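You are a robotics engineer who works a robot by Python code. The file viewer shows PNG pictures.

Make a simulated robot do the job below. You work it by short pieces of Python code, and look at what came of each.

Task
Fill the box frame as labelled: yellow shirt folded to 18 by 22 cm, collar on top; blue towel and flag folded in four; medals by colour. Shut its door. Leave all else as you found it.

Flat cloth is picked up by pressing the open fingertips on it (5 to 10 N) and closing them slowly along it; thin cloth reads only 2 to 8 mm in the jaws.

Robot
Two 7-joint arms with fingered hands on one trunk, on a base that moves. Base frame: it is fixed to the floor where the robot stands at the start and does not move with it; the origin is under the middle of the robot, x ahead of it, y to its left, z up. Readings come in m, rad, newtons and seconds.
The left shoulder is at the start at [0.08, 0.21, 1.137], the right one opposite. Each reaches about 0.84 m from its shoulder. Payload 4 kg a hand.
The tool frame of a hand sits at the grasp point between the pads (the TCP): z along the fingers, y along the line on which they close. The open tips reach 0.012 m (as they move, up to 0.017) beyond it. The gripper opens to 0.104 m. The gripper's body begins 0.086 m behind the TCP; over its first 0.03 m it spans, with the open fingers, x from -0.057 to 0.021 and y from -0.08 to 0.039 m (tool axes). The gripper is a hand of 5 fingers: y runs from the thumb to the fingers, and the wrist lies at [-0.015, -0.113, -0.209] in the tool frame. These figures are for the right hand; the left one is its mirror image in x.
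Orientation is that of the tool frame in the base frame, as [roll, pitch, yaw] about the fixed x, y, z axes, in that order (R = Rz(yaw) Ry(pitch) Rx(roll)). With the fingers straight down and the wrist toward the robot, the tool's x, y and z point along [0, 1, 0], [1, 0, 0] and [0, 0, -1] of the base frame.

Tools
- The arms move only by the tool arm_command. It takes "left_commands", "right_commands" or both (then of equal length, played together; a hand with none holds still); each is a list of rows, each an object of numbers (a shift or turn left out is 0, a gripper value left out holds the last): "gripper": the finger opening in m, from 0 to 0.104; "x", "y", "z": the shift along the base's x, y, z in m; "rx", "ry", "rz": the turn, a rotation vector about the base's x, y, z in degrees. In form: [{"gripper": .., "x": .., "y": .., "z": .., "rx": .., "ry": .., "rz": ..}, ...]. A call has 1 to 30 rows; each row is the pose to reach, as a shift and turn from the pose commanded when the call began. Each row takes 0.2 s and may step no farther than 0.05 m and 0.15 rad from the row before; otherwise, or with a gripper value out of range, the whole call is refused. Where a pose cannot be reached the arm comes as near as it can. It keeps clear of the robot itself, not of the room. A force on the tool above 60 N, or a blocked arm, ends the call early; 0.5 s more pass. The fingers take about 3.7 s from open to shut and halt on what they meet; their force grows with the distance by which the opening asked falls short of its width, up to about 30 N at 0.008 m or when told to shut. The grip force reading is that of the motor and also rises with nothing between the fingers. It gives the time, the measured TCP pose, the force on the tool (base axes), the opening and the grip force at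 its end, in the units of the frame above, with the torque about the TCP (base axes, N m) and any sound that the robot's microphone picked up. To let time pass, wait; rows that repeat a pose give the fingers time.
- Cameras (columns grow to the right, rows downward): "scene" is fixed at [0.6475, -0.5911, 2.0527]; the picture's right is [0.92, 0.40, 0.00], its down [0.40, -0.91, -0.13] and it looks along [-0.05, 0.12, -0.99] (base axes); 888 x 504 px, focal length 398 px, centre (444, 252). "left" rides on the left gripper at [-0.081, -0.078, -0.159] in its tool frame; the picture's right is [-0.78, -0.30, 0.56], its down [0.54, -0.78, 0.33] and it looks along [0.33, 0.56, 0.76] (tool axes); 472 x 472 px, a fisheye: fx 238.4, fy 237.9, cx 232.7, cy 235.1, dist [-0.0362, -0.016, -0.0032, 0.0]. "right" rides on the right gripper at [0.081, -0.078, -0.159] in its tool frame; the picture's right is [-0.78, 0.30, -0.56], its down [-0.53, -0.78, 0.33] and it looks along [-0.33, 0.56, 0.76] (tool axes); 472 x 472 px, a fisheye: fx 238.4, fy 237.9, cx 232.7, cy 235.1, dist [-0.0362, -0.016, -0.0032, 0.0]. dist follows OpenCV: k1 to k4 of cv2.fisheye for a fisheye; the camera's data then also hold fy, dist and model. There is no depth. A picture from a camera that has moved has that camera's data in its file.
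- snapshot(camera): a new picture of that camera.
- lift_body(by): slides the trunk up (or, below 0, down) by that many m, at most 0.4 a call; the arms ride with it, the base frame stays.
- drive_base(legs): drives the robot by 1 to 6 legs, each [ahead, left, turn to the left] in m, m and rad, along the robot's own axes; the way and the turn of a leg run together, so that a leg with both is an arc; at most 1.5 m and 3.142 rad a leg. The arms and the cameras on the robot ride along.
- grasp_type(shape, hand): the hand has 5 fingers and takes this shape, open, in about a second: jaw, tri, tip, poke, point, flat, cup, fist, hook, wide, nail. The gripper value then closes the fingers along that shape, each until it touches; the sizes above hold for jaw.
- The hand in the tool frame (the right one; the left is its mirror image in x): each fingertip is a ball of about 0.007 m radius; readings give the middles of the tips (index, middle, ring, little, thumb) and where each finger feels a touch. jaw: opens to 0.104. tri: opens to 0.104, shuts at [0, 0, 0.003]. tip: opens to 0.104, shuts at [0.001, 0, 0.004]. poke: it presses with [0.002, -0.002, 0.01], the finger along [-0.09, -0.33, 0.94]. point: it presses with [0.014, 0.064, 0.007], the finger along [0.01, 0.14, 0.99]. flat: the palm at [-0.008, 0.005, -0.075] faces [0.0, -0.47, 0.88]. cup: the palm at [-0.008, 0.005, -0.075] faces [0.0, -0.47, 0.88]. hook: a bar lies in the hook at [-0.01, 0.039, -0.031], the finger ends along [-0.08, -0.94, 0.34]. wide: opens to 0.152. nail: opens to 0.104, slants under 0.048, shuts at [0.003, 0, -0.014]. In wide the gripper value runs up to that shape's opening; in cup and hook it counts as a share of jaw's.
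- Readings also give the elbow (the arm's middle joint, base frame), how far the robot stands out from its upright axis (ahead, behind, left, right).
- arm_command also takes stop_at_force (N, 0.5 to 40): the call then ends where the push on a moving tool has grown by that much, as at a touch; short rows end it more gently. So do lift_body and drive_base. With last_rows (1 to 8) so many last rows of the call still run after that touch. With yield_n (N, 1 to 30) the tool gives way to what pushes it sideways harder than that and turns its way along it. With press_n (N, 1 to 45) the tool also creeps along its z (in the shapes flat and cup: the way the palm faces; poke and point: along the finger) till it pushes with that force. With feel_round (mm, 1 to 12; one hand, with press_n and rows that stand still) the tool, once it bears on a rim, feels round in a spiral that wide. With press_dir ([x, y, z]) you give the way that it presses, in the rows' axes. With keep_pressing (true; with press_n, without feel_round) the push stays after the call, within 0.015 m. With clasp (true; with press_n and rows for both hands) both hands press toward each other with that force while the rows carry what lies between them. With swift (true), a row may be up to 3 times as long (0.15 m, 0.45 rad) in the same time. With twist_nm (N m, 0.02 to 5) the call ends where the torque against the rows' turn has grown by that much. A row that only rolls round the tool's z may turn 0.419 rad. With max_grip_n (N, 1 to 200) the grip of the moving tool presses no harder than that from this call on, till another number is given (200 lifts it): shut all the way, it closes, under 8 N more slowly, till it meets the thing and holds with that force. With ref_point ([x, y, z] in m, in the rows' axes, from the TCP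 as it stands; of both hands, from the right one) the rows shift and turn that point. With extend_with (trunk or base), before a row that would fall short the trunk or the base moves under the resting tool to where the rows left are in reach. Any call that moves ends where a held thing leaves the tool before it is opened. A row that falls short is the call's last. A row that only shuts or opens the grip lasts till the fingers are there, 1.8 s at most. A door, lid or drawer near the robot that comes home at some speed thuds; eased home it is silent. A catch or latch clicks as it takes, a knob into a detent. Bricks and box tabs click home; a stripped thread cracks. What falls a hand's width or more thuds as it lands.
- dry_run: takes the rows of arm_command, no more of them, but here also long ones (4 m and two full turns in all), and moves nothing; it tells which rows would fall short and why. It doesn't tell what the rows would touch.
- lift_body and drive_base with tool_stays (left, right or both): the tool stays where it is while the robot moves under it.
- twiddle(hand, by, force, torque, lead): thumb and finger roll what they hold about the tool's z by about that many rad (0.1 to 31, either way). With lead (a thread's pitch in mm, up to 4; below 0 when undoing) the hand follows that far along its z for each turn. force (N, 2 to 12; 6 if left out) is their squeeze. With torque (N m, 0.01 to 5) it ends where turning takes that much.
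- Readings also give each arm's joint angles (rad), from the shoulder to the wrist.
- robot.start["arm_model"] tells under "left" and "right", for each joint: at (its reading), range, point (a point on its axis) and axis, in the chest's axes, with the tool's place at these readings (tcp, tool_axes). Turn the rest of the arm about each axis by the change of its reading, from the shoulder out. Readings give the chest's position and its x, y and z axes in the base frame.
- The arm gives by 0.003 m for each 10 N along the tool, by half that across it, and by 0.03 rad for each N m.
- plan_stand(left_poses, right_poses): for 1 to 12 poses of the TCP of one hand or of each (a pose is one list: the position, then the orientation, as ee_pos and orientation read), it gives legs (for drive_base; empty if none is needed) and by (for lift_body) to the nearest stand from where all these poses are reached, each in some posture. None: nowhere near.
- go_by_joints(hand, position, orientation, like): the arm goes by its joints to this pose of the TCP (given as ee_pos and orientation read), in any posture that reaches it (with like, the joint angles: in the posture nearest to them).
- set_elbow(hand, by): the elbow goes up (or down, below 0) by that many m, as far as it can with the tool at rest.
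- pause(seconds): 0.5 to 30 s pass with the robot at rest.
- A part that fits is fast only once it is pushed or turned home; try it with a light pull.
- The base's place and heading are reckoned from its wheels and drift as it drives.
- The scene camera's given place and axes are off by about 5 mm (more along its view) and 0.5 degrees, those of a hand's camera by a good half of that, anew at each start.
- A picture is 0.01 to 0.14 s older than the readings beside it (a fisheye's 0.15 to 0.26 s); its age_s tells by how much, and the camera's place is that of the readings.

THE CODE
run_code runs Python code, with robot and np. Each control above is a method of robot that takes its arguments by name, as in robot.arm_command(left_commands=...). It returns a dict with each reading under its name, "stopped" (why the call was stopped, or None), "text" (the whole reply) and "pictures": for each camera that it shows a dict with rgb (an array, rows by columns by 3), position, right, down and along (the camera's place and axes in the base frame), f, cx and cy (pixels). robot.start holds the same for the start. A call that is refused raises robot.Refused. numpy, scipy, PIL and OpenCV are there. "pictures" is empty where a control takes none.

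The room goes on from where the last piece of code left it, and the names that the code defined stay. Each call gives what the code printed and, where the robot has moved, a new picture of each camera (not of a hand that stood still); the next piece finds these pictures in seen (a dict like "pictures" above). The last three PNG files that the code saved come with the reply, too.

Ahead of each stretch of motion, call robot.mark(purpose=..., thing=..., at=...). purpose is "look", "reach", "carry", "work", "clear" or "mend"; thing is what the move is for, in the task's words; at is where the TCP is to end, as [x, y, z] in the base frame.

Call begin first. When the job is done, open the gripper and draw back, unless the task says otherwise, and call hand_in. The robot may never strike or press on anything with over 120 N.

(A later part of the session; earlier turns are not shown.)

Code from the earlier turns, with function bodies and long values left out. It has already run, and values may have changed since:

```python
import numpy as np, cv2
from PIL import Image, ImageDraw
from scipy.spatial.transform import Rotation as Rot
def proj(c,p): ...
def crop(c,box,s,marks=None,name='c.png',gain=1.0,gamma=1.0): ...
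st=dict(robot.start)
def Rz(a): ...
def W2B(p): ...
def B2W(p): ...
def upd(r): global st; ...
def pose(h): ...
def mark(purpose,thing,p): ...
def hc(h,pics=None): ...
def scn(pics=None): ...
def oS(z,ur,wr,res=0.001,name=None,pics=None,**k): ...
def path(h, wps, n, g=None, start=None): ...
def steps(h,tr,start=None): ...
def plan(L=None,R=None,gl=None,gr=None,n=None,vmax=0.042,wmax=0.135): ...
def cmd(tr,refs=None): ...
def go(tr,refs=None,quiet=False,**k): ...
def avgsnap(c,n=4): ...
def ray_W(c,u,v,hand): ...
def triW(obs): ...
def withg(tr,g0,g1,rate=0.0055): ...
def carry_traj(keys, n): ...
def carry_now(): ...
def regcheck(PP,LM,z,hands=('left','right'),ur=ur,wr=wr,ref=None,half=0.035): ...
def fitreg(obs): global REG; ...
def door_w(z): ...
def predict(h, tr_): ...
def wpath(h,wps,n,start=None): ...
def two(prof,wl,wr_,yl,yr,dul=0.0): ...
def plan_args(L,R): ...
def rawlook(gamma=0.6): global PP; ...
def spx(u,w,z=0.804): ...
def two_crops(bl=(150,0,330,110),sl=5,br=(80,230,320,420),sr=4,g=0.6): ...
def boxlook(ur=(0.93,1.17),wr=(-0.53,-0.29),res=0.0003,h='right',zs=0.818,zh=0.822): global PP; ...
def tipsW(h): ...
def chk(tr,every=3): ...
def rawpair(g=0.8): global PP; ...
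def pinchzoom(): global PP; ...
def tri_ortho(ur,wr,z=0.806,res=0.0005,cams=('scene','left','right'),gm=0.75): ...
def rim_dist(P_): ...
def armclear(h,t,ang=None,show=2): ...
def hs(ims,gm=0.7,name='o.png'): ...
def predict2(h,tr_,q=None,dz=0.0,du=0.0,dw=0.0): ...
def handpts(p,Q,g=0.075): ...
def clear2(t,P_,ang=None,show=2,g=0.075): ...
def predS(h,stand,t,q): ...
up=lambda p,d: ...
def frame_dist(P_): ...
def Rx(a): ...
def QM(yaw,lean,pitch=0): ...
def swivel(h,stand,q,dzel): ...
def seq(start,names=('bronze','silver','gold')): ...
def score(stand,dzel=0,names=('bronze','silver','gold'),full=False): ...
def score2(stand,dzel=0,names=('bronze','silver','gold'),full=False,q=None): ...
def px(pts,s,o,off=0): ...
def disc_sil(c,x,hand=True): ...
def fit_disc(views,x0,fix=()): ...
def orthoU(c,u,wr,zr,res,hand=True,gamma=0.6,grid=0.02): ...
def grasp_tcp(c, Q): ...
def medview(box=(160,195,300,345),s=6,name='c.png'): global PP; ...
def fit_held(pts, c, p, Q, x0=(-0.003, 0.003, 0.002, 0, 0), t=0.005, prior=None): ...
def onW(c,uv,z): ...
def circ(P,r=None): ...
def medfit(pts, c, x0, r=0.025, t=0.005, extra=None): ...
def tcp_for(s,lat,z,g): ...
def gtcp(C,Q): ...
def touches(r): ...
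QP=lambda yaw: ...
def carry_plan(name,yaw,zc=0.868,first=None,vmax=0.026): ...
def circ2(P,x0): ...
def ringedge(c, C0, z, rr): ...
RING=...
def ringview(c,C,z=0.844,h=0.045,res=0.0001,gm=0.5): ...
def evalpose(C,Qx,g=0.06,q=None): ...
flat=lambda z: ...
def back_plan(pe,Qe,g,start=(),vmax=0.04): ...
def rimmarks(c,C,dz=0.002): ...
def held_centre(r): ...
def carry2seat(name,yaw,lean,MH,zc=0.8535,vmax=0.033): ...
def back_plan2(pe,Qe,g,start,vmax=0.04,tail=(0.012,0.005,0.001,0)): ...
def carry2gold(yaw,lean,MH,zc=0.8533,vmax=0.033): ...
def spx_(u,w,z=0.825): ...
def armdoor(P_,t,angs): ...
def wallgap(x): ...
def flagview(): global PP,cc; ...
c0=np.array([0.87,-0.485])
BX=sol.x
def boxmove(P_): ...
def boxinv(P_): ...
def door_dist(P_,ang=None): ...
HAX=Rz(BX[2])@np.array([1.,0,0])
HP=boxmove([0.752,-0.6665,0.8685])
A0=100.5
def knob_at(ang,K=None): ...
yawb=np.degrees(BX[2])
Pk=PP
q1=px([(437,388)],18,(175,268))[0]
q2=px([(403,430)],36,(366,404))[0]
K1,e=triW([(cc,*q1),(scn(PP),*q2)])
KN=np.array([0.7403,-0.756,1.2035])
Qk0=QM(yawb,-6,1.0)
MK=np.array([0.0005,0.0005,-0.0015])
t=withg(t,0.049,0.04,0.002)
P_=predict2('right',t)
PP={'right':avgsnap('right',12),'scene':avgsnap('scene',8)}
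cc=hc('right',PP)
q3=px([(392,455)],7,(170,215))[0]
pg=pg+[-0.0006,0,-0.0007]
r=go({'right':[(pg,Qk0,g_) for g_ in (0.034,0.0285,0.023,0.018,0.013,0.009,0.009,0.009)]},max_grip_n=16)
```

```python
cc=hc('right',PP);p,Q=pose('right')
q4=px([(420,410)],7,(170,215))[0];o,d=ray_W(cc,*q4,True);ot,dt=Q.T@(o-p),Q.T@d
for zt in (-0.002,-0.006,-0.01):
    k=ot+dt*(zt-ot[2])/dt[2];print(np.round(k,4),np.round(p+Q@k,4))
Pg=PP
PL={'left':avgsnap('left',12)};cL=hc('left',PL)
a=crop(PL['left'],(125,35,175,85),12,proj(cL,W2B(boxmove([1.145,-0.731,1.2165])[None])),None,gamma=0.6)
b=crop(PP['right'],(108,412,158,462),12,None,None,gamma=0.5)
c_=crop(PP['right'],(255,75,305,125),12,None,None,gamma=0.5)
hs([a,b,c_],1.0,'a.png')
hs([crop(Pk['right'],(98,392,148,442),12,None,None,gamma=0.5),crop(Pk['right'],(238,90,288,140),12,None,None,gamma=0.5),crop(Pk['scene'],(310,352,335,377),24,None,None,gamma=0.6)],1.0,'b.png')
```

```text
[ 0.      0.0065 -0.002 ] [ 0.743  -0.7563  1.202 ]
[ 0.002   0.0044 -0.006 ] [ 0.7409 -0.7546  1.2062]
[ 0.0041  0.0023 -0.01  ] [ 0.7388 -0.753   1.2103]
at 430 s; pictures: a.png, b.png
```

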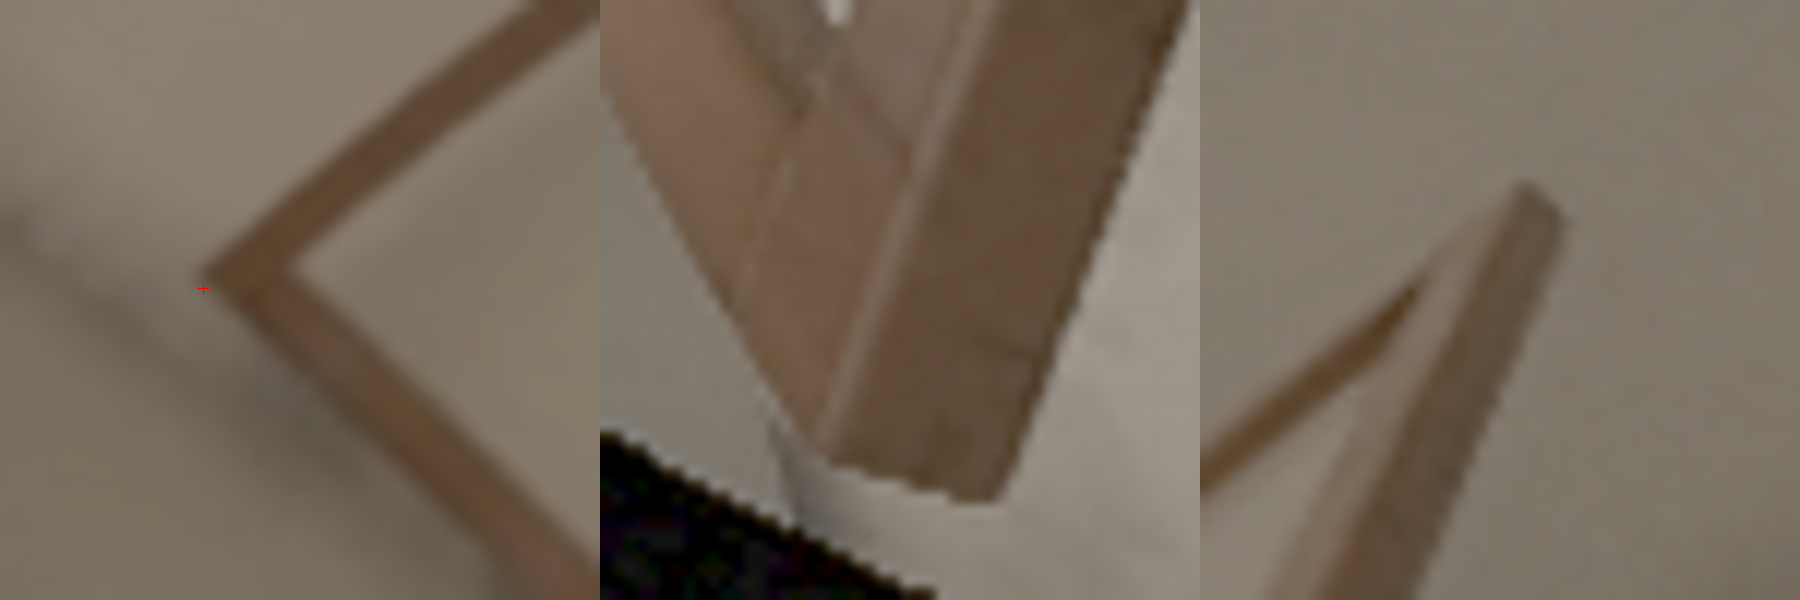

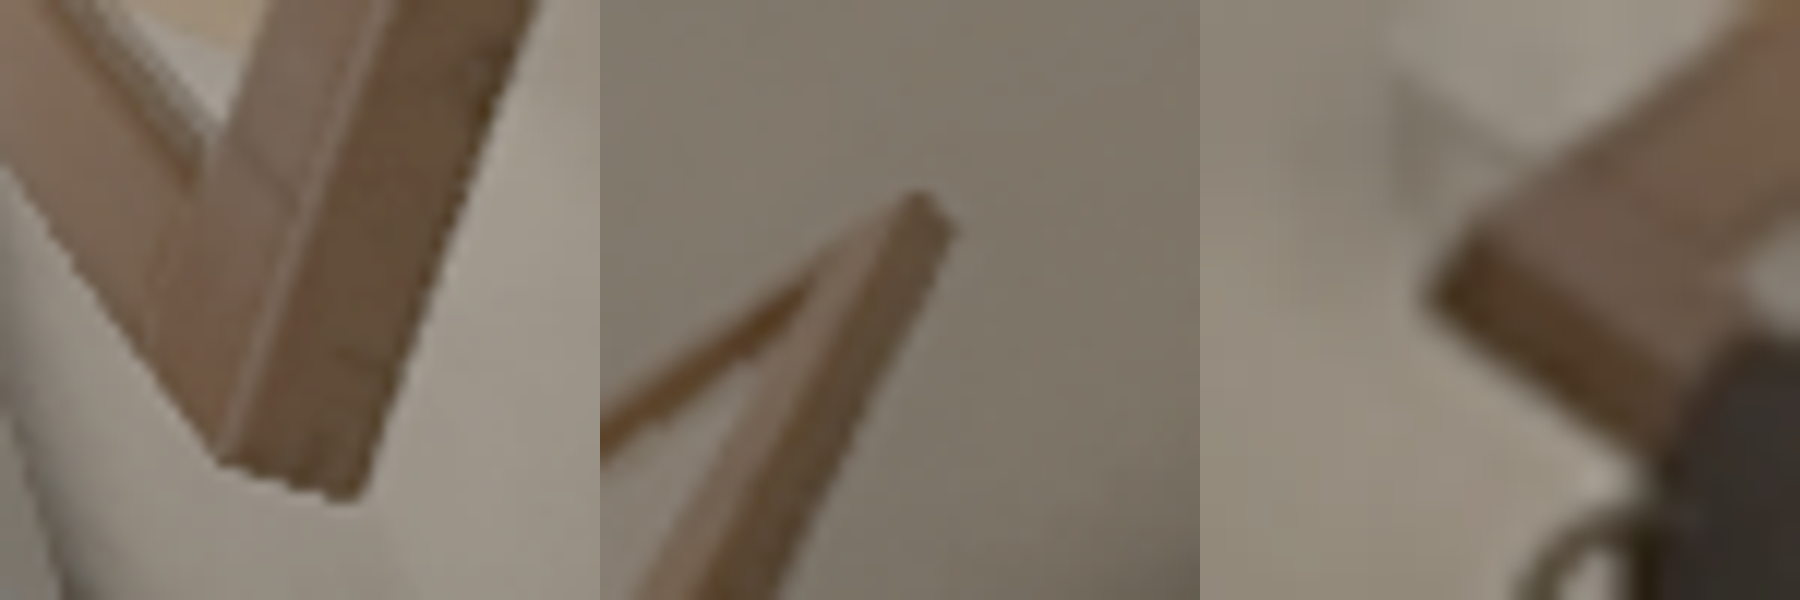

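```python
cK=hc('right',Pk);sK=scn(Pk)
P12=lambda x,y,o,off=0,s=12: px([(x,y)],s,o,off)[0]
near_in=[(cc,*P12(820,460,(108,412),600)),(cK,*P12(220,462,(98,392))),(sK,*P12(1470,220,(310,352),1200,24))]
near_out=[(cc,*P12(998,508,(108,412),600)),(cK,*P12(358,508,(98,392))),(sK,*P12(1420,302,(310,352),1200,24))]
far_in=[(cc,*P12(1527,178,(255,75),1200)),(cK,*P12(920,187,(238,90),600)),(cL,*P12(198,273,(125,35)))]
for nm,ob in (('near in',near_in),('near out',near_out),('far in',far_in)):
    a,e=triW(ob);b,e2=triW(ob[:2]);print(nm,np.round(boxinv(a),4),e,'hand only',np.round(boxinv(b),4),e2)
for z in (1.215,1.22,1.225):
    print(z,[np.round(boxinv(onW(c_,np.array(q_),z)),4).tolist() for c_,*q_ in (near_in[0],near_in[1],far_in[0],far_in[1])])
print('bronze ring now',circ2([boxinv(onW(cc,q,0.844)) for q in ringedge(cc,boxmove(RING['bronze']),0.844,(0.031,0.043))],RING['bronze']),RING['bronze'])
print('gold ring now',circ2([boxinv(onW(cc,q,0.844)) for q in ringedge(cc,boxmove(RING['gold']),0.844,(0.031,0.043))],RING['gold']),RING['gold'])
```

```text
near in [ 0.5979 -0.7289  1.2318] [0.0009, 0.0007, 0.0011] hand only [ 0.593  -0.7318  1.2218] [0.0002, 0.0002]
near out [ 0.5985 -0.7376  1.2318] [0.0013, 0.0012, 0.002] hand only [ 0.5914 -0.7431  1.217 ] [0.0, 0.0]
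far in [ 1.1443 -0.7343  1.2217] [0.0006, 0.0004, 0.0009] hand only [ 1.1427 -0.7341  1.2228] [0.0, 0.0]
1.215 [[0.5894, -0.7335, 1.215], [0.5903, -0.7334, 1.215], [1.1685, -0.736, 1.215], [1.1626, -0.7362, 1.215]]
1.22 [[0.592, -0.7324, 1.22], [0.5924, -0.7321, 1.22], [1.152, -0.7348, 1.22], [1.1499, -0.7348, 1.22]]
1.225 [[0.5946, -0.7313, 1.225], [0.5944, -0.7308, 1.225], [1.1355, -0.7336, 1.225], [1.1371, -0.7335, 1.225]]
bronze ring now (array([ 0.662 , -0.5852,  0.037 ]), 0.001) [ 0.6595 -0.5854  0.844 ]
gold ring now (array([ 0.6625, -0.4856,  0.0368]), 0.0005) [ 0.6606 -0.4861  0.844 ]
at 430 s; pictures: none, as the robot has not moved
```

```python
KN=np.array([0.7400,-0.7544,1.2078]);MKh=np.array([0.002,0.001,-0.0075])
def door_pose(a):
    Qa=QM(yawb,-6*a/A0,1.0);return knob_at(a)-Qa@MKh,Qa
print(knob_at(0),door_pose(A0)[0],pose('right')[0])
def arc(a0,a1,n,g=None,e=None):
    s=(1-np.cos(np.pi*np.arange(1,n+1)/n))/2 if e is None else e
    A=a0+(a1-a0)*s;return [(*door_pose(a),g) for a in A],A
t,A=arc(A0,72,11,0.002);t=[(*door_pose(A0),0.002)]*2+t;A=np.r_[A0,A0,A]
print(armdoor(predict2('right',t),t,A))
mark('work','door',t[-1][0])
r=go({'right':t},max_grip_n=16);touches(r)
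def doorview():
    global PP,cc
    PP={'right':avgsnap('right',8)};cc=hc('right',PP);p,Q=pose('right')
    crop(PP['right'],(170,215,280,345),7,proj(cc,W2B((p+Q@MKh)[None])),'a.png',gamma=0.55)
doorview()
```

```text
[ 0.7521 -0.3095  0.8993] [ 0.7391 -0.7556  1.2001] [ 0.7366 -0.7559  1.1999]
door 0.056 wall 0.023 frame 0.133 err 0.0001 q6max 1.76 q4 1.37..1.96
stopped: None t 432.7
  > right joints allow a turn about the tool's z of: [2.618, -3.142]
right [ 0.7437 -0.5834  1.2015] [-1.7  0.9  4.2] F [ -7.4  -3.4 -10.1] g 0.007 15.9 el [ 0.44 -0.62  1.18] q [ 0.97  0.86 -0.78  1.97  0.98 -1.76  0.07]
base [  0.417  -0.179 -23.226] chest z 1.3817
tips W [[0.7529, -0.5738, 1.198], [0.7461, -0.5922, 1.2006], [0.7378, -0.6124, 1.2644], [0.7364, -0.6254, 1.2682], [0.7351, -0.5844, 1.1992]]
tips tool [[0.0096, 0.0089, 0.0044], [-0.0087, 0.0027, 0.0003], [-0.0245, -0.0041, -0.0649], [-0.0372, -0.005, -0.0697], [-0.0014, -0.0086, 0.0021]]
touch [[0.0074, 0.0093, -0.0034], [-0.0046, 0.0027, -0.0023], None, None, [0.0004, -0.0064, -0.0042]]
at 433 s; pictures: scene, right, a.png
```

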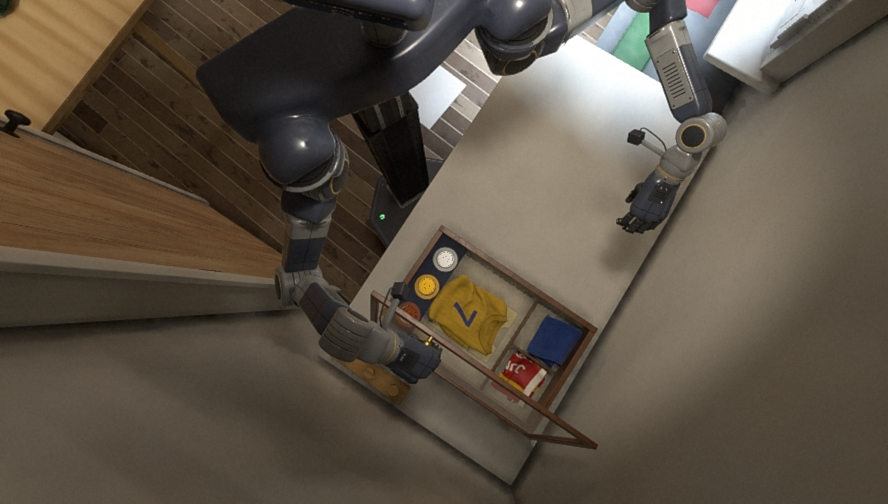

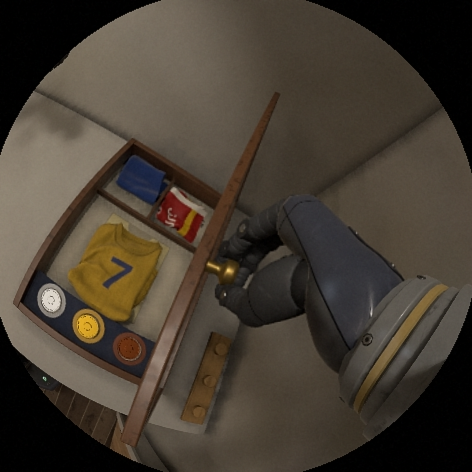

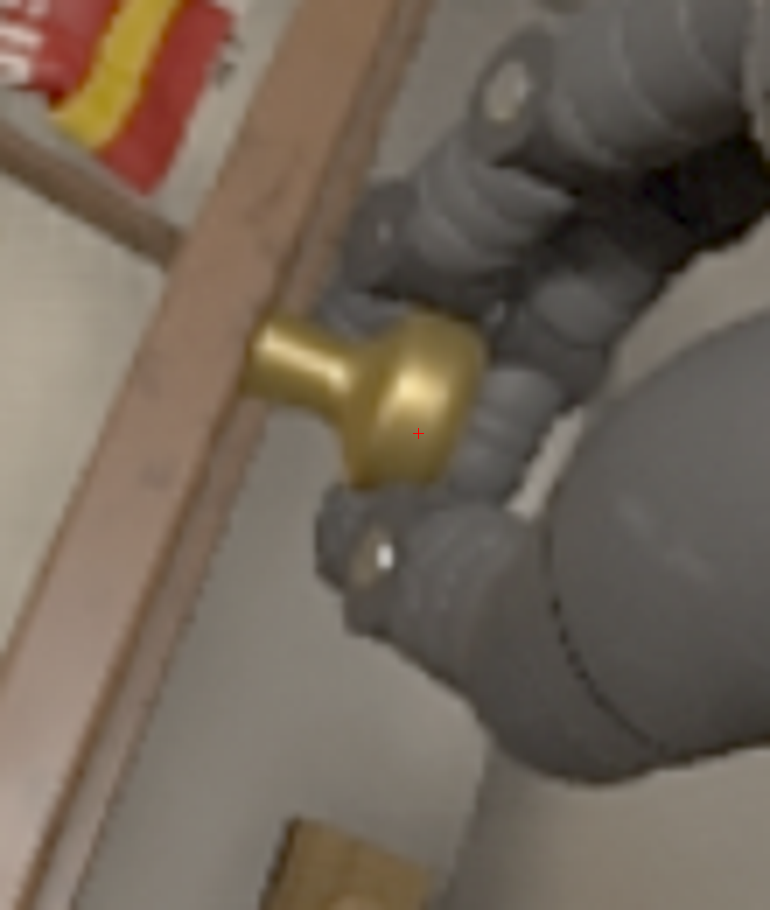

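```python
p,Q=pose('right');print(p,door_pose(72)[0])
def rigid(p,Q,da,rot=1.0,pivot=None):
    R_=Rot.from_rotvec(HAX*np.radians(da)).as_matrix();Rh=Rot.from_rotvec(HAX*np.radians(da*rot)).as_matrix()
    k=p+Q@np.array([0.002,0.004,-0.009]);k2=HP+R_@(k-HP);return k2-Rh@(k-p),Rh@Q
for rot in (1.0,0.9):
    A=np.linspace(72,0,19);t=[(*rigid(p,Q,a-72,rot),None) for a in A]
    P_=predict2('right',t);print(rot,armdoor(P_,t,A))
    for x,y in list(zip(P_,t))[::3]: print('   ',y[0].round(3),'el',x[0].round(2),'wr',x[1].round(2),x[3].round(2),'cam',(y[0]+y[1]@[0.081,-0.078,-0.159]).round(3))
    print(robot.dry_run(**cmd({'right':t[1:]}))['text'].split('\n')[0])
print('left',pose('left')[0],B2W(st['left_elbow']))
```

```text
[ 0.7437 -0.5834  1.2015] [ 0.7438 -0.5826  1.204 ]
1.0 door 0.071 wall 0.175 frame 0.156 err 0.0001 q6max 2.01 q4 0.84..2.24
    [ 0.744 -0.583  1.202] el [ 0.44 -0.62  1.18] wr [ 0.63 -0.61  1.41] [ 0.97  0.86 -0.78  1.96  0.98 -1.75  0.06] cam [ 0.665 -0.512  1.365]
    [ 0.746 -0.516  1.178] el [ 0.46 -0.61  1.17] wr [ 0.63 -0.5   1.39] [ 0.85  0.8  -1.02  2.19  0.64 -1.78  0.25] cam [ 0.668 -0.412  1.324]
    [ 0.747 -0.455  1.141] el [ 0.49 -0.59  1.16] wr [ 0.63 -0.4   1.34] [ 0.64  0.77 -1.35  2.23  0.21 -1.86  0.46] cam [ 0.67  -0.323  1.262]
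    [ 0.749 -0.402  1.093] el [ 0.54 -0.56  1.16] wr [ 0.63 -0.3   1.28] [ 0.37  0.73 -1.59  2.07 -0.1  -1.96  0.65] cam [ 0.672 -0.248  1.184]
    [ 0.75  -0.361  1.034] el [ 0.56 -0.51  1.15] wr [ 0.64 -0.23  1.19] [ 0.09  0.67 -1.67  1.78 -0.28 -2.01  0.76] cam [ 0.674 -0.192  1.092]
    [ 0.75  -0.334  0.969] el [ 0.57 -0.46  1.14] wr [ 0.64 -0.17  1.1 ] [-0.22  0.61 -1.62  1.38 -0.34 -1.99  0.85] cam [ 0.675 -0.155  0.99 ]
    [ 0.751 -0.32   0.898] el [ 0.57 -0.39  1.13] wr [ 0.64 -0.13  0.99] [-0.64  0.59 -1.47  0.84 -0.27 -1.89  0.98] cam [ 0.675 -0.141  0.883]
every row is in reach
0.9 door 0.071 wall 0.175 frame 0.156 err 0.0001 q6max 1.96 q4 0.99..2.24
    [ 0.744 -0.583  1.202] el [ 0.44 -0.62  1.18] wr [ 0.63 -0.61  1.41] [ 0.97  0.86 -0.78  1.96  0.98 -1.75  0.06] cam [ 0.665 -0.512  1.365]
    [ 0.746 -0.516  1.178] el [ 0.45 -0.61  1.17] wr [ 0.63 -0.5   1.39] [ 0.86  0.8  -1.01  2.18  0.66 -1.78  0.25] cam [ 0.668 -0.415  1.326]
    [ 0.747 -0.454  1.141] el [ 0.49 -0.59  1.16] wr [ 0.63 -0.4   1.34] [ 0.67  0.75 -1.32  2.23  0.25 -1.84  0.45] cam [ 0.67  -0.328  1.268]
    [ 0.749 -0.402  1.092] el [ 0.53 -0.56  1.15] wr [ 0.63 -0.31  1.28] [ 0.42  0.71 -1.57  2.1  -0.08 -1.92  0.63] cam [ 0.672 -0.254  1.193]
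    [ 0.75  -0.361  1.034] el [ 0.55 -0.52  1.15] wr [ 0.64 -0.24  1.2 ] [ 0.16  0.66 -1.67  1.83 -0.25 -1.96  0.77] cam [ 0.674 -0.197  1.105]
    [ 0.75  -0.333  0.968] el [ 0.57 -0.47  1.14] wr [ 0.64 -0.18  1.11] [-0.13  0.6  -1.65  1.46 -0.32 -1.94  0.88] cam [ 0.675 -0.158  1.007]
    [ 0.751 -0.32   0.897] el [ 0.57 -0.41  1.13] wr [ 0.64 -0.14  1.01] [-0.5   0.58 -1.52  0.99 -0.28 -1.86  1.  ] cam [ 0.675 -0.14   0.904]
every row is in reach
left [ 0.9773 -0.0745  1.1198] [0.739  0.2309 1.377 ]
at 433 s; pictures: scene
```

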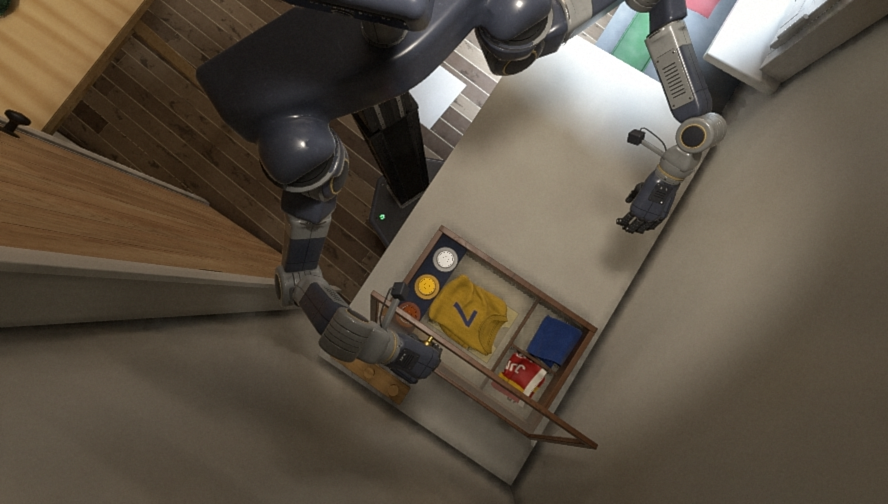

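```python
p72,Q72=pose('right');p72=p72+[-0.0005,0,-0.0003];ROT=0.88
cmdref=(door_pose(72)[0]+[0.0022,-0.0006,0.0012],door_pose(72)[1])
def dp(a,off=(0,0,0)):
    p_,Q_=rigid(p72,Q72,a-72,ROT);return p_+off,Q_
n=13;s=(1-np.cos(np.pi*np.arange(1,n+1)/n))/2;A=72+(36-72)*s
t=[(*dp(a),None) for a in A]
print(robot.dry_run(**cmd({'right':t},{'right':cmdref}))['text'].split('\n')[0])
mark('work','door',t[-1][0])
r=go({'right':t},refs={'right':cmdref},max_grip_n=14);touches(r);cmdref=dp(36);print('aim',cmdref[0].round(4))
doorview()
```

```text
every row is in reach
stopped: None t 435.7
  > right joints allow a turn about the tool's z of: [3.316, -4.189]
right [ 0.7476 -0.4027  1.0895] [ -1.3   0.6 -27.6] F [-1.2 -5.  -7.7] g 0.0052 14.1 el [ 0.52 -0.56  1.15] q [ 0.44  0.7  -1.58  2.11 -0.08 -1.92  0.64]
base [  0.417  -0.179 -23.226] chest z 1.3819
tips W [[0.7561, -0.3981, 1.0827], [0.7515, -0.4113, 1.0927], [0.743, -0.3943, 1.1583], [0.7418, -0.4033, 1.1684], [0.7403, -0.4051, 1.0881]]
tips tool [[0.0075, 0.0083, 0.0038], [-0.009, 0.0041, 0.0011], [-0.0245, -0.0041, -0.0649], [-0.0372, -0.005, -0.0697], [-0.0016, -0.0073, 0.0023]]
touch [[0.0071, 0.0108, -0.0052], None, None, None, [0.0002, -0.0043, -0.0048]]
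aim [ 0.7481 -0.4021  1.0921]
at 436 s; pictures: scene, right, a.png
```

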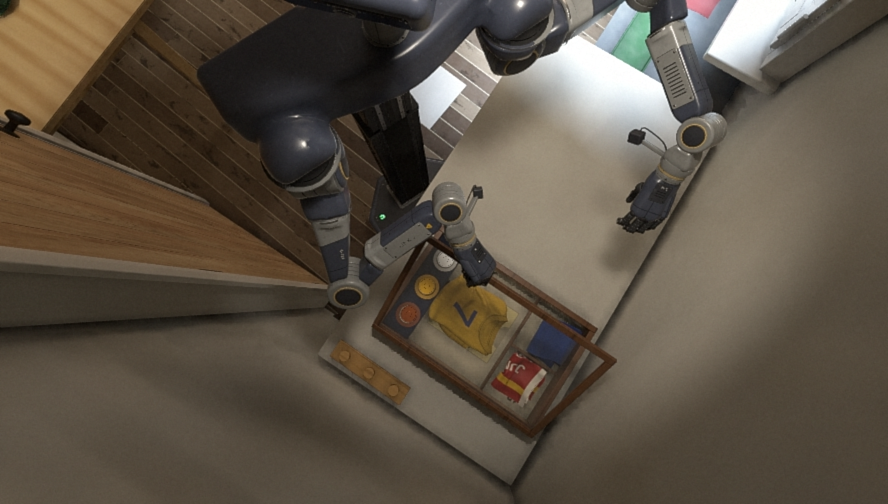

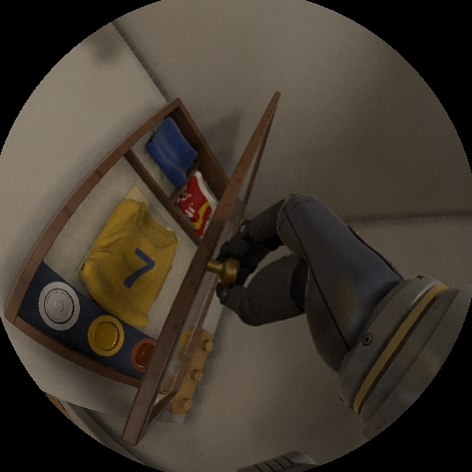

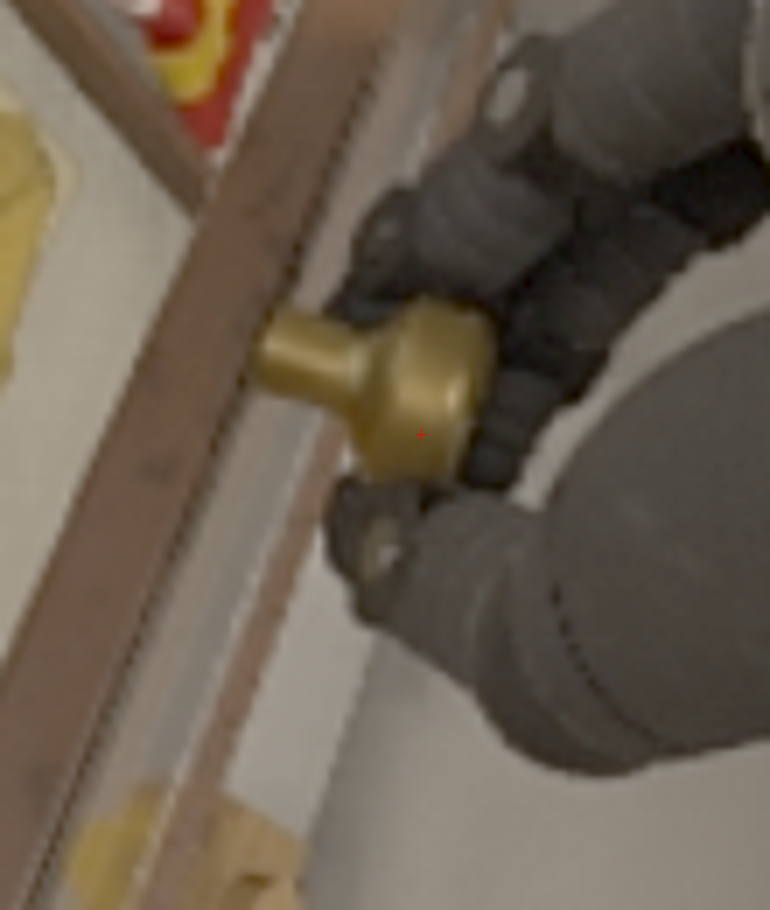

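```python
def dp2(a):
    k=min(1,(36-a)/20);rad=np.array([0,np.cos(np.radians(a+5)),np.sin(np.radians(a+5))]);return dp(a,-0.0018*k*rad)
n=13;s=(1-np.cos(np.pi*np.arange(1,n+1)/n))/2;A=36+(4-36)*s
t=[(*dp2(a),None) for a in A]
txt=robot.dry_run(**cmd({'right':t+[(*dp2(-1),None)]},{'right':cmdref}))['text'].split('\n')[0];print(txt)
if 'every row' in txt:
    mark('work','door',t[-1][0])
    r=go({'right':t},refs={'right':cmdref},max_grip_n=11);touches(r);cmdref=dp2(4);print('aim',cmdref[0].round(4))
    doorview()
    PL=avgsnap('left',6);crop(PL,(190,20,460,250),3,None,'b.png',gamma=0.7)
```

```text
every row is in reach
stopped: None t 438.5
  > right joints allow a turn about the tool's z of: [1.047, -2.618]
right [ 0.7501 -0.3251  0.9188] [ -1.1   0.5 -55.9] F [-0.8 -6.  -4.9] g 0.006 11.1 el [ 0.56 -0.44  1.13] q [-0.33  0.56 -1.57  1.19 -0.34 -1.89  0.96]
base [  0.417  -0.179 -23.226] chest z 1.3824
tips W [[0.7601, -0.324, 0.9103], [0.754, -0.3312, 0.9257], [0.7463, -0.285, 0.9754], [0.7452, -0.2882, 0.9886], [0.7412, -0.3274, 0.919]]
tips tool [[0.0079, 0.0099, 0.0037], [-0.009, 0.0041, 0.0011], [-0.0245, -0.0041, -0.0649], [-0.0372, -0.005, -0.0697], [-0.0016, -0.0088, 0.0018]]
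touch [[0.0078, 0.0119, -0.0059], None, None, None, [0.0017, -0.0061, -0.0053]]
aim [ 0.7503 -0.3244  0.9204]
at 439 s; pictures: scene, right, a.png, b.png
```

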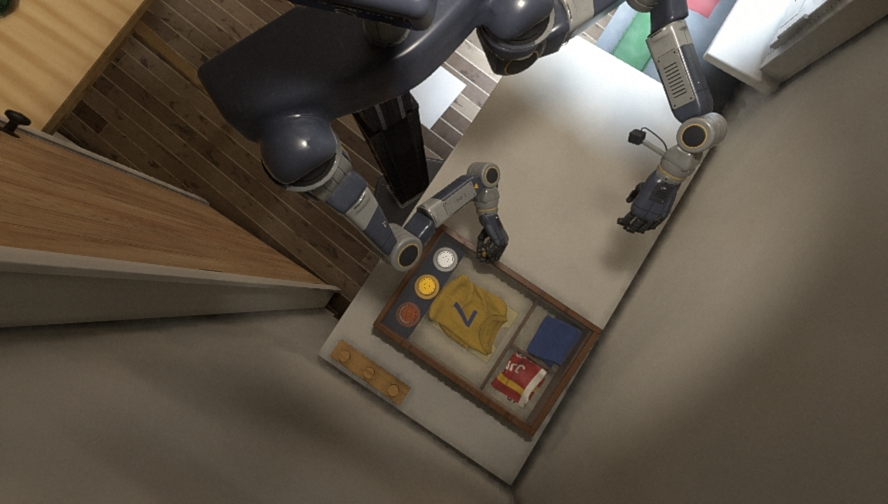

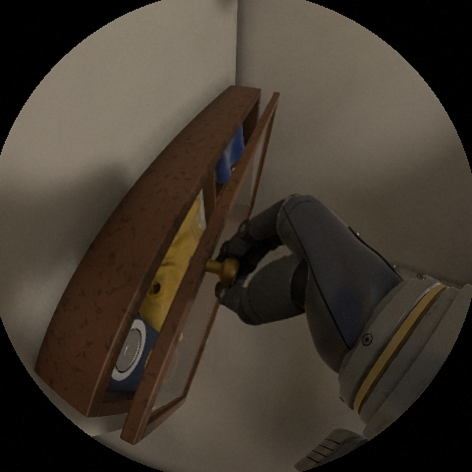

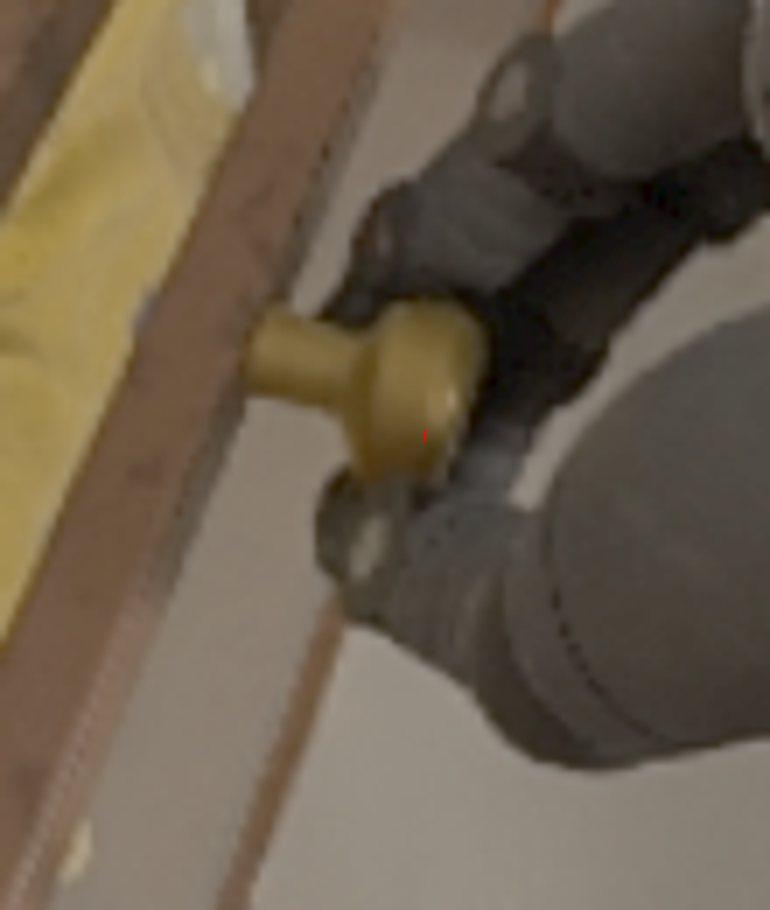

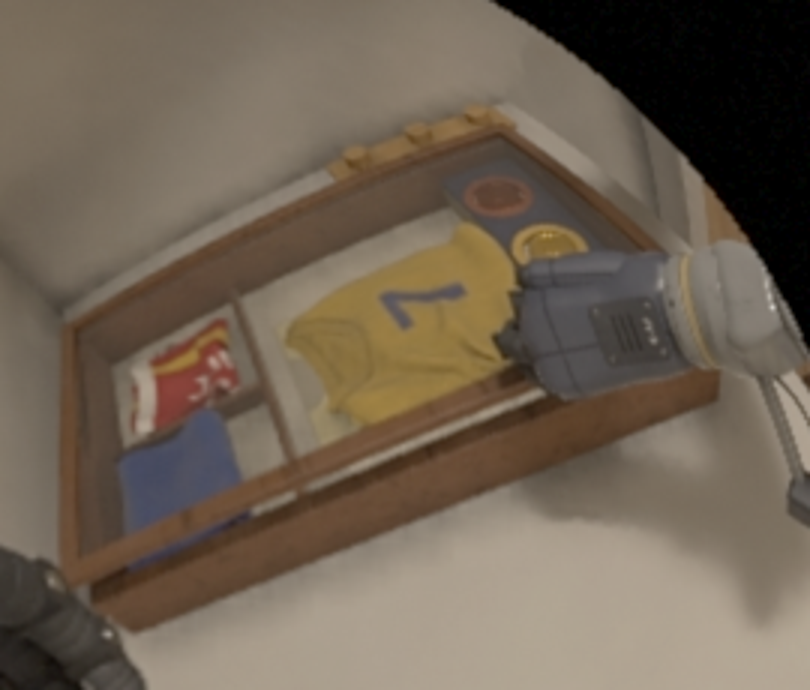

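```python
print(st['clock'],pose('right')[0])
PP={'right':avgsnap('right',6)};cc=hc('right',PP)
def onU(c,uv,u):
    o,d=ray_W(c,uv[0],uv[1],True);o=boxinv(o);d=Rz(-BX[2])@d;return o+d*(u-o[0])/d[0]
a_,b_=onU(cc,(88,416),0.596),onU(cc,(121,437),0.596);print('box corner',a_.round(4),'door corner',b_.round(4),'gap',round(b_[2]-a_[2],4))
A=[3.7,3.2,2.6,2.0,1.5,1.0,0.6,0.25,-0.1,-0.4,-0.7,-1.0]
t=[(*dp2(a),None) for a in A]
mark('work','door',dp2(0)[0])
r=go({'right':t},refs={'right':cmdref},stop_at_force=9);touches(r)
print([l for l in r['text'].split('\n') if any(k in l.lower() for k in ('sound','click','thud','microphone','heard'))])
doorview()
PL=avgsnap('left',6);crop(PL,(190,20,460,250),3,None,'b.png',gamma=0.7)
```

```text
438.5 [ 0.7501 -0.3251  0.9188]
box corner [ 0.596  -0.3156  0.8596] door corner [ 0.596  -0.3147  0.8895] gap 0.0299
stopped: stopped in row 12 (right hand): the force on the tool changed by as much as was asked; the commanded pose now lies on the row's line, as far along as the tool got t 441.6
  > right joints allow a turn about the tool's z of: [0.698, -2.443]
  > stopped in row 12 (right hand): the force on the tool changed by as much as was asked; the commanded pose now lies on the row's line, as far along as the tool got
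right [ 0.7504 -0.323   0.8937] [ -1.    0.5 -60. ] F [-2.4 -4.9  1.5] g 0.0047 11.0 el [ 0.57 -0.42  1.13] q [-0.47  0.56 -1.53  1.   -0.3  -1.85  1.01]
base [  0.417  -0.179 -23.226] chest z 1.3815
tips W [[0.7582, -0.3216, 0.8856], [0.7544, -0.3285, 0.901], [0.7466, -0.2789, 0.9473], [0.7455, -0.2811, 0.9607], [0.7418, -0.3265, 0.8951]]
tips tool [[0.0078, 0.0077, 0.0028], [-0.009, 0.0041, 0.0011], [-0.0245, -0.0041, -0.0649], [-0.0372, -0.005, -0.0697], [-0.0031, -0.0085, 0.0025]]
touch [[0.0092, 0.0069, -0.0033], None, None, None, [0.0002, -0.0054, -0.0069]]
[]
at 442 s; pictures: scene, right, a.png, b.png
```

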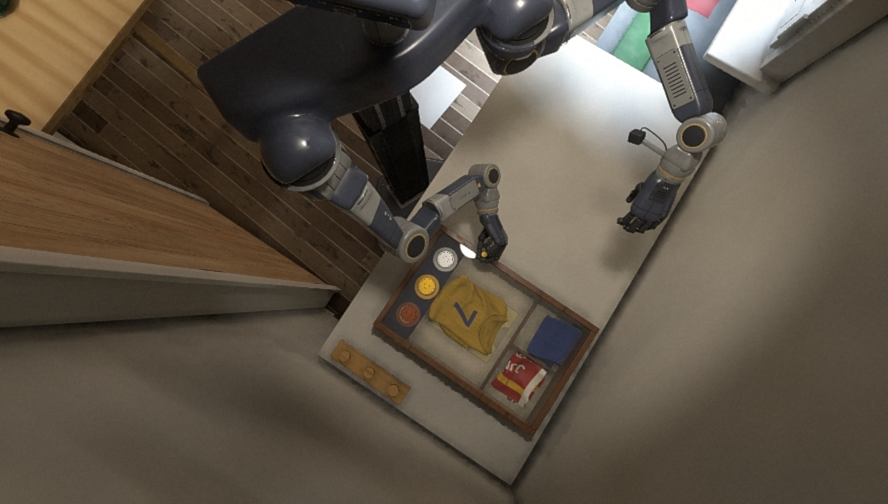

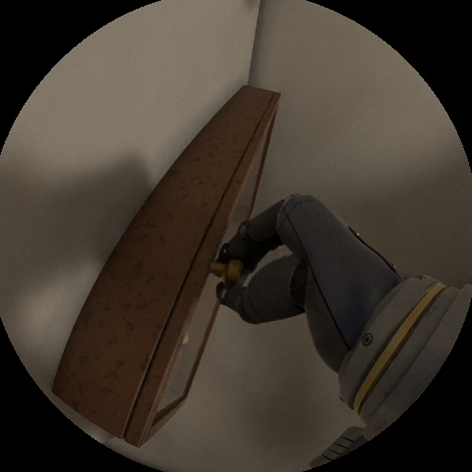

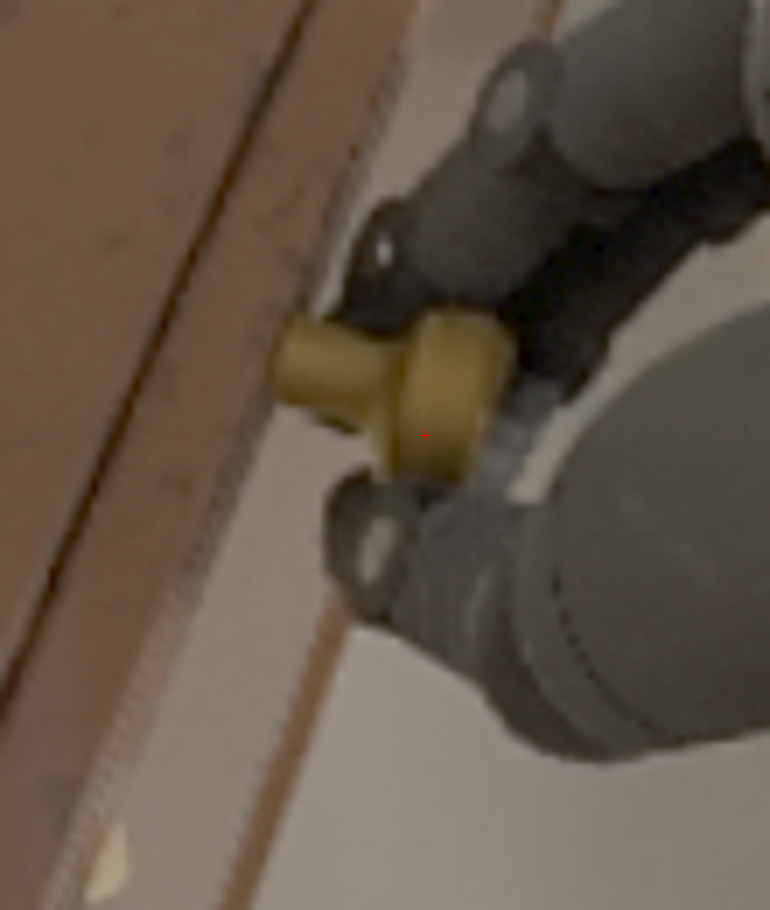

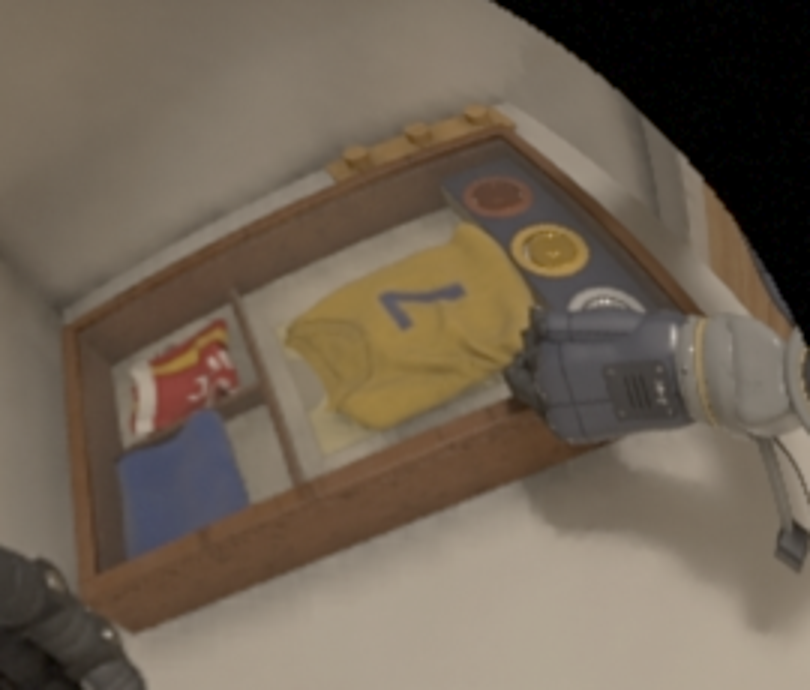

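```python
print(r['text'][:300]);print([k for k in r.keys()])
PP={'right':avgsnap('right',16)};cc=hc('right',PP)
a=crop(PP['right'],(105,385,175,455),10,None,None,gamma=0.5,gain=1.3);b=crop(PP['right'],(232,78,302,148),10,None,None,gamma=0.5,gain=1.3);hs([a,b],1.0,'a.png')
# the side of the box, square on
us=np.arange(1.16,0.58,-0.0004);zs=np.arange(0.92,0.79,-0.0004);Z,U=np.meshgrid(zs,us,indexing='ij')
P_=np.stack([U,np.full_like(U,-0.311),Z],-1).reshape(-1,3);o=np.r_[c0,0];P_=(P_-o)@Rz(BX[2]).T+o+[BX[0],BX[1],0]
uv=proj(cc,W2B(P_)).reshape(*Z.shape,2).astype(np.float32)
Image.fromarray((255*np.clip(cv2.remap(PP['right']['rgb'],uv[...,0],uv[...,1],cv2.INTER_CUBIC)/255*1.3,0,1)**0.55).astype(np.uint8)).save('b.png')
```

```text
clock: 441.6
left_ee_pos: [0.9535, -0.2406, 1.1188]
left_orientation: [3.14, 0.002, 0.04]
left_contact_force: [-0.5, -0.7, 1.6]
left_ft_torque: [0.33, -0.11, -0.33]
left_grip_width: 0.0395
left_gripper_force: 0.1
left_shape: jaw
left_fingertips: [[-0.0056, 0.0271, 0.0042], [0.0116, 0.0268, 0.0045], 
['stopped', 'text', 'clock', 'left_ee_pos', 'left_orientation', 'left_contact_force', 'left_ft_torque', 'left_grip_width', 'left_gripper_force', 'left_shape', 'left_fingertips', 'left_joint angles', 'left_elbow', 'right_ee_pos', 'right_orientation', 'right_contact_force', 'right_ft_torque', 'right_grip_width', 'right_gripper_force', 'right_shape', 'right_fingertips', 'right_touch', 'right_joint angles', 'right_elbow', "right joints allow a turn about the tool's z of", 'trunk travel left (down, up)', 'robot x, y, heading', 'stands out', 'chest position', 'chest axes', 'stopped in row 12 (right hand)', 'pictures']
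at 442 s; pictures: a.png, b.png
```

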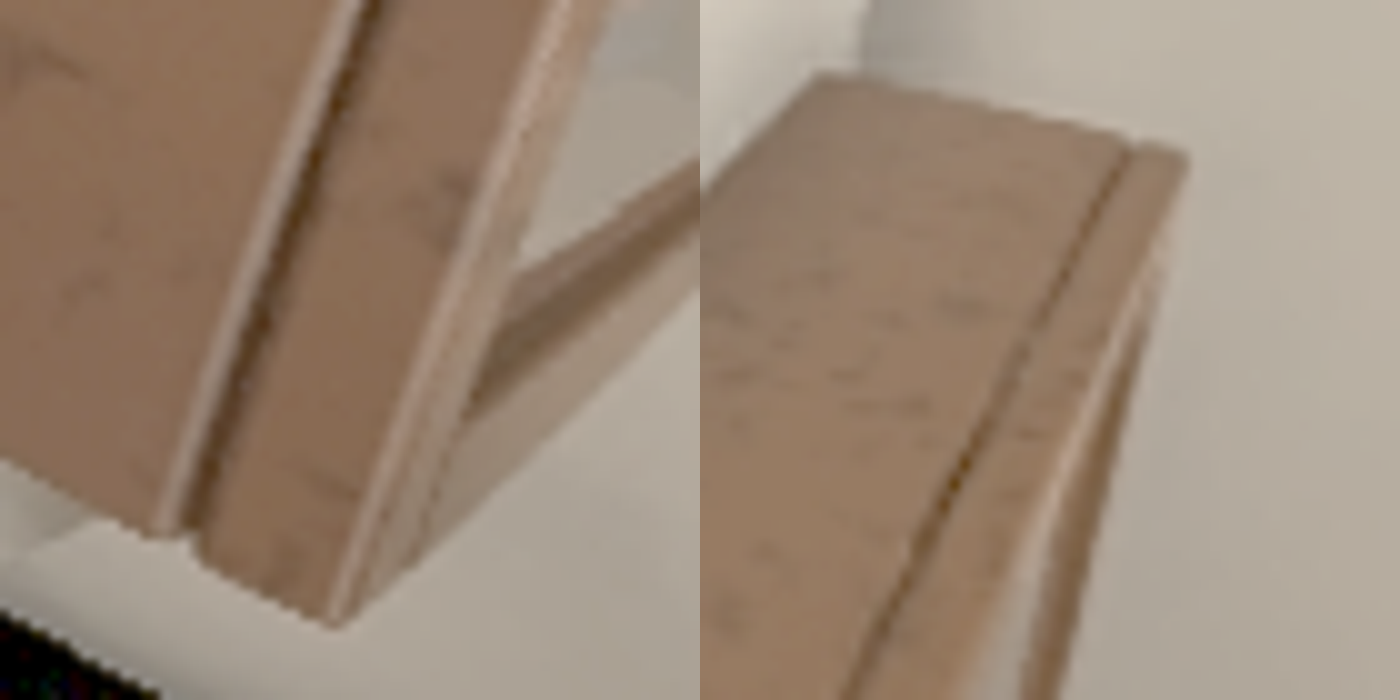

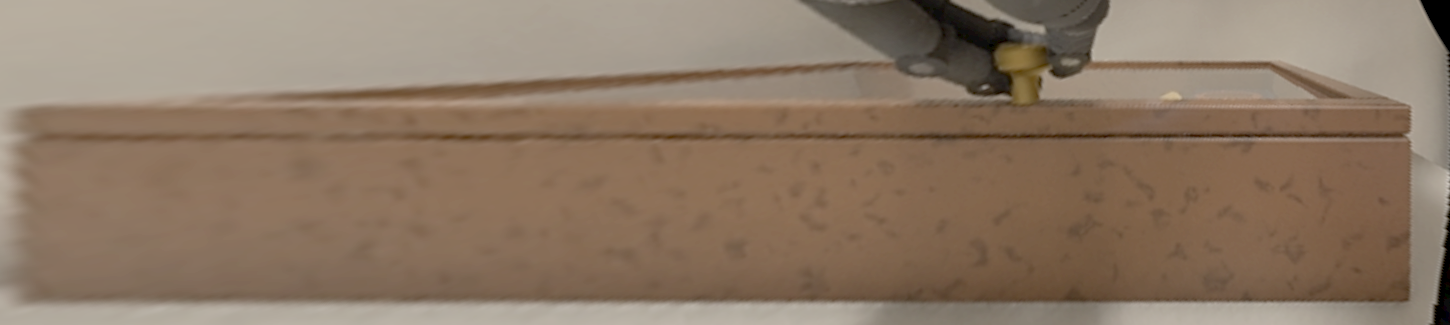

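```python
p,Q=pose('right');p1=p+[0.001,0,0.002]
t=[(p+[0,0,0.001],Q,0.011),(p1,Q,0.017),(p1,Q,0.023),(p1,Q,0.029),(p1,Q,0.035),(p1+[0,0,0.001],Q,0.040),(p1+[0,0,0.003],Q,0.045)]
t2=path('right',[(p1+[0,0.004,0.03],Q),((0.745,-0.29,0.99),QM(-1,50,2)),((0.74,-0.27,1.05),QM(0,38,3))],9,start=(t[-1][0],Q))
t=t+withg(t2,0.045,0.07)
P_=predict2('right',t);print(armdoor(P_,t,[0]*len(t)),steps('right',t))
txt=robot.dry_run(**cmd({'right':t}))['text'].split('\n')[0];print(txt)
if 'every row' in txt:
    mark('clear','door',t[-1][0])
    r=go({'right':t},max_grip_n=200);touches(r)
    r=robot.pause(seconds=1.0);upd(r)
    PP={'right':avgsnap('right',6),'scene':avgsnap('scene',16),'left':avgsnap('left',6)}
    oS(0.83,(0.48,1.2),(-0.87,-0.24),0.0006,None,PP)[0].save('a.png')
    crop(PP['left'],(190,20,460,250),3,None,'b.png',gamma=0.7)
```

```text
door 0.114 wall 0.364 frame 0.362 err 0.0000 q6max 2.01 q4 1.01..1.70 (np.float64(0.02385367766733877), 0.07049895194197865)
every row is in reach
stopped: None t 446.9
  > right joints allow a turn about the tool's z of: [2.269, -3.491]
right [ 0.7408 -0.2673  1.0496] [  0.2   3.  -37.7] F [ 0.8  0.6 -1.5] g 0.0699 0.0 el [ 0.53 -0.42  1.11] q [-0.44  0.45 -1.1   1.7  -0.57 -2.01  0.63]
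base [  0.417  -0.179 -23.226] chest z 1.382
tips W [[0.7823, -0.2622, 1.0429], [0.7828, -0.2759, 1.0535], [0.7309, -0.2536, 1.1082], [0.7291, -0.2583, 1.121], [0.6984, -0.27, 1.0463]]
tips tool [[0.0093, 0.0411, 0.004], [-0.008, 0.0421, 0.004], [-0.0252, -0.0067, -0.0551], [-0.0368, -0.0079, -0.0624], [-0.0014, -0.0425, 0.0024]]
touch None
at 448 s; pictures: scene, right, a.png, b.png
```

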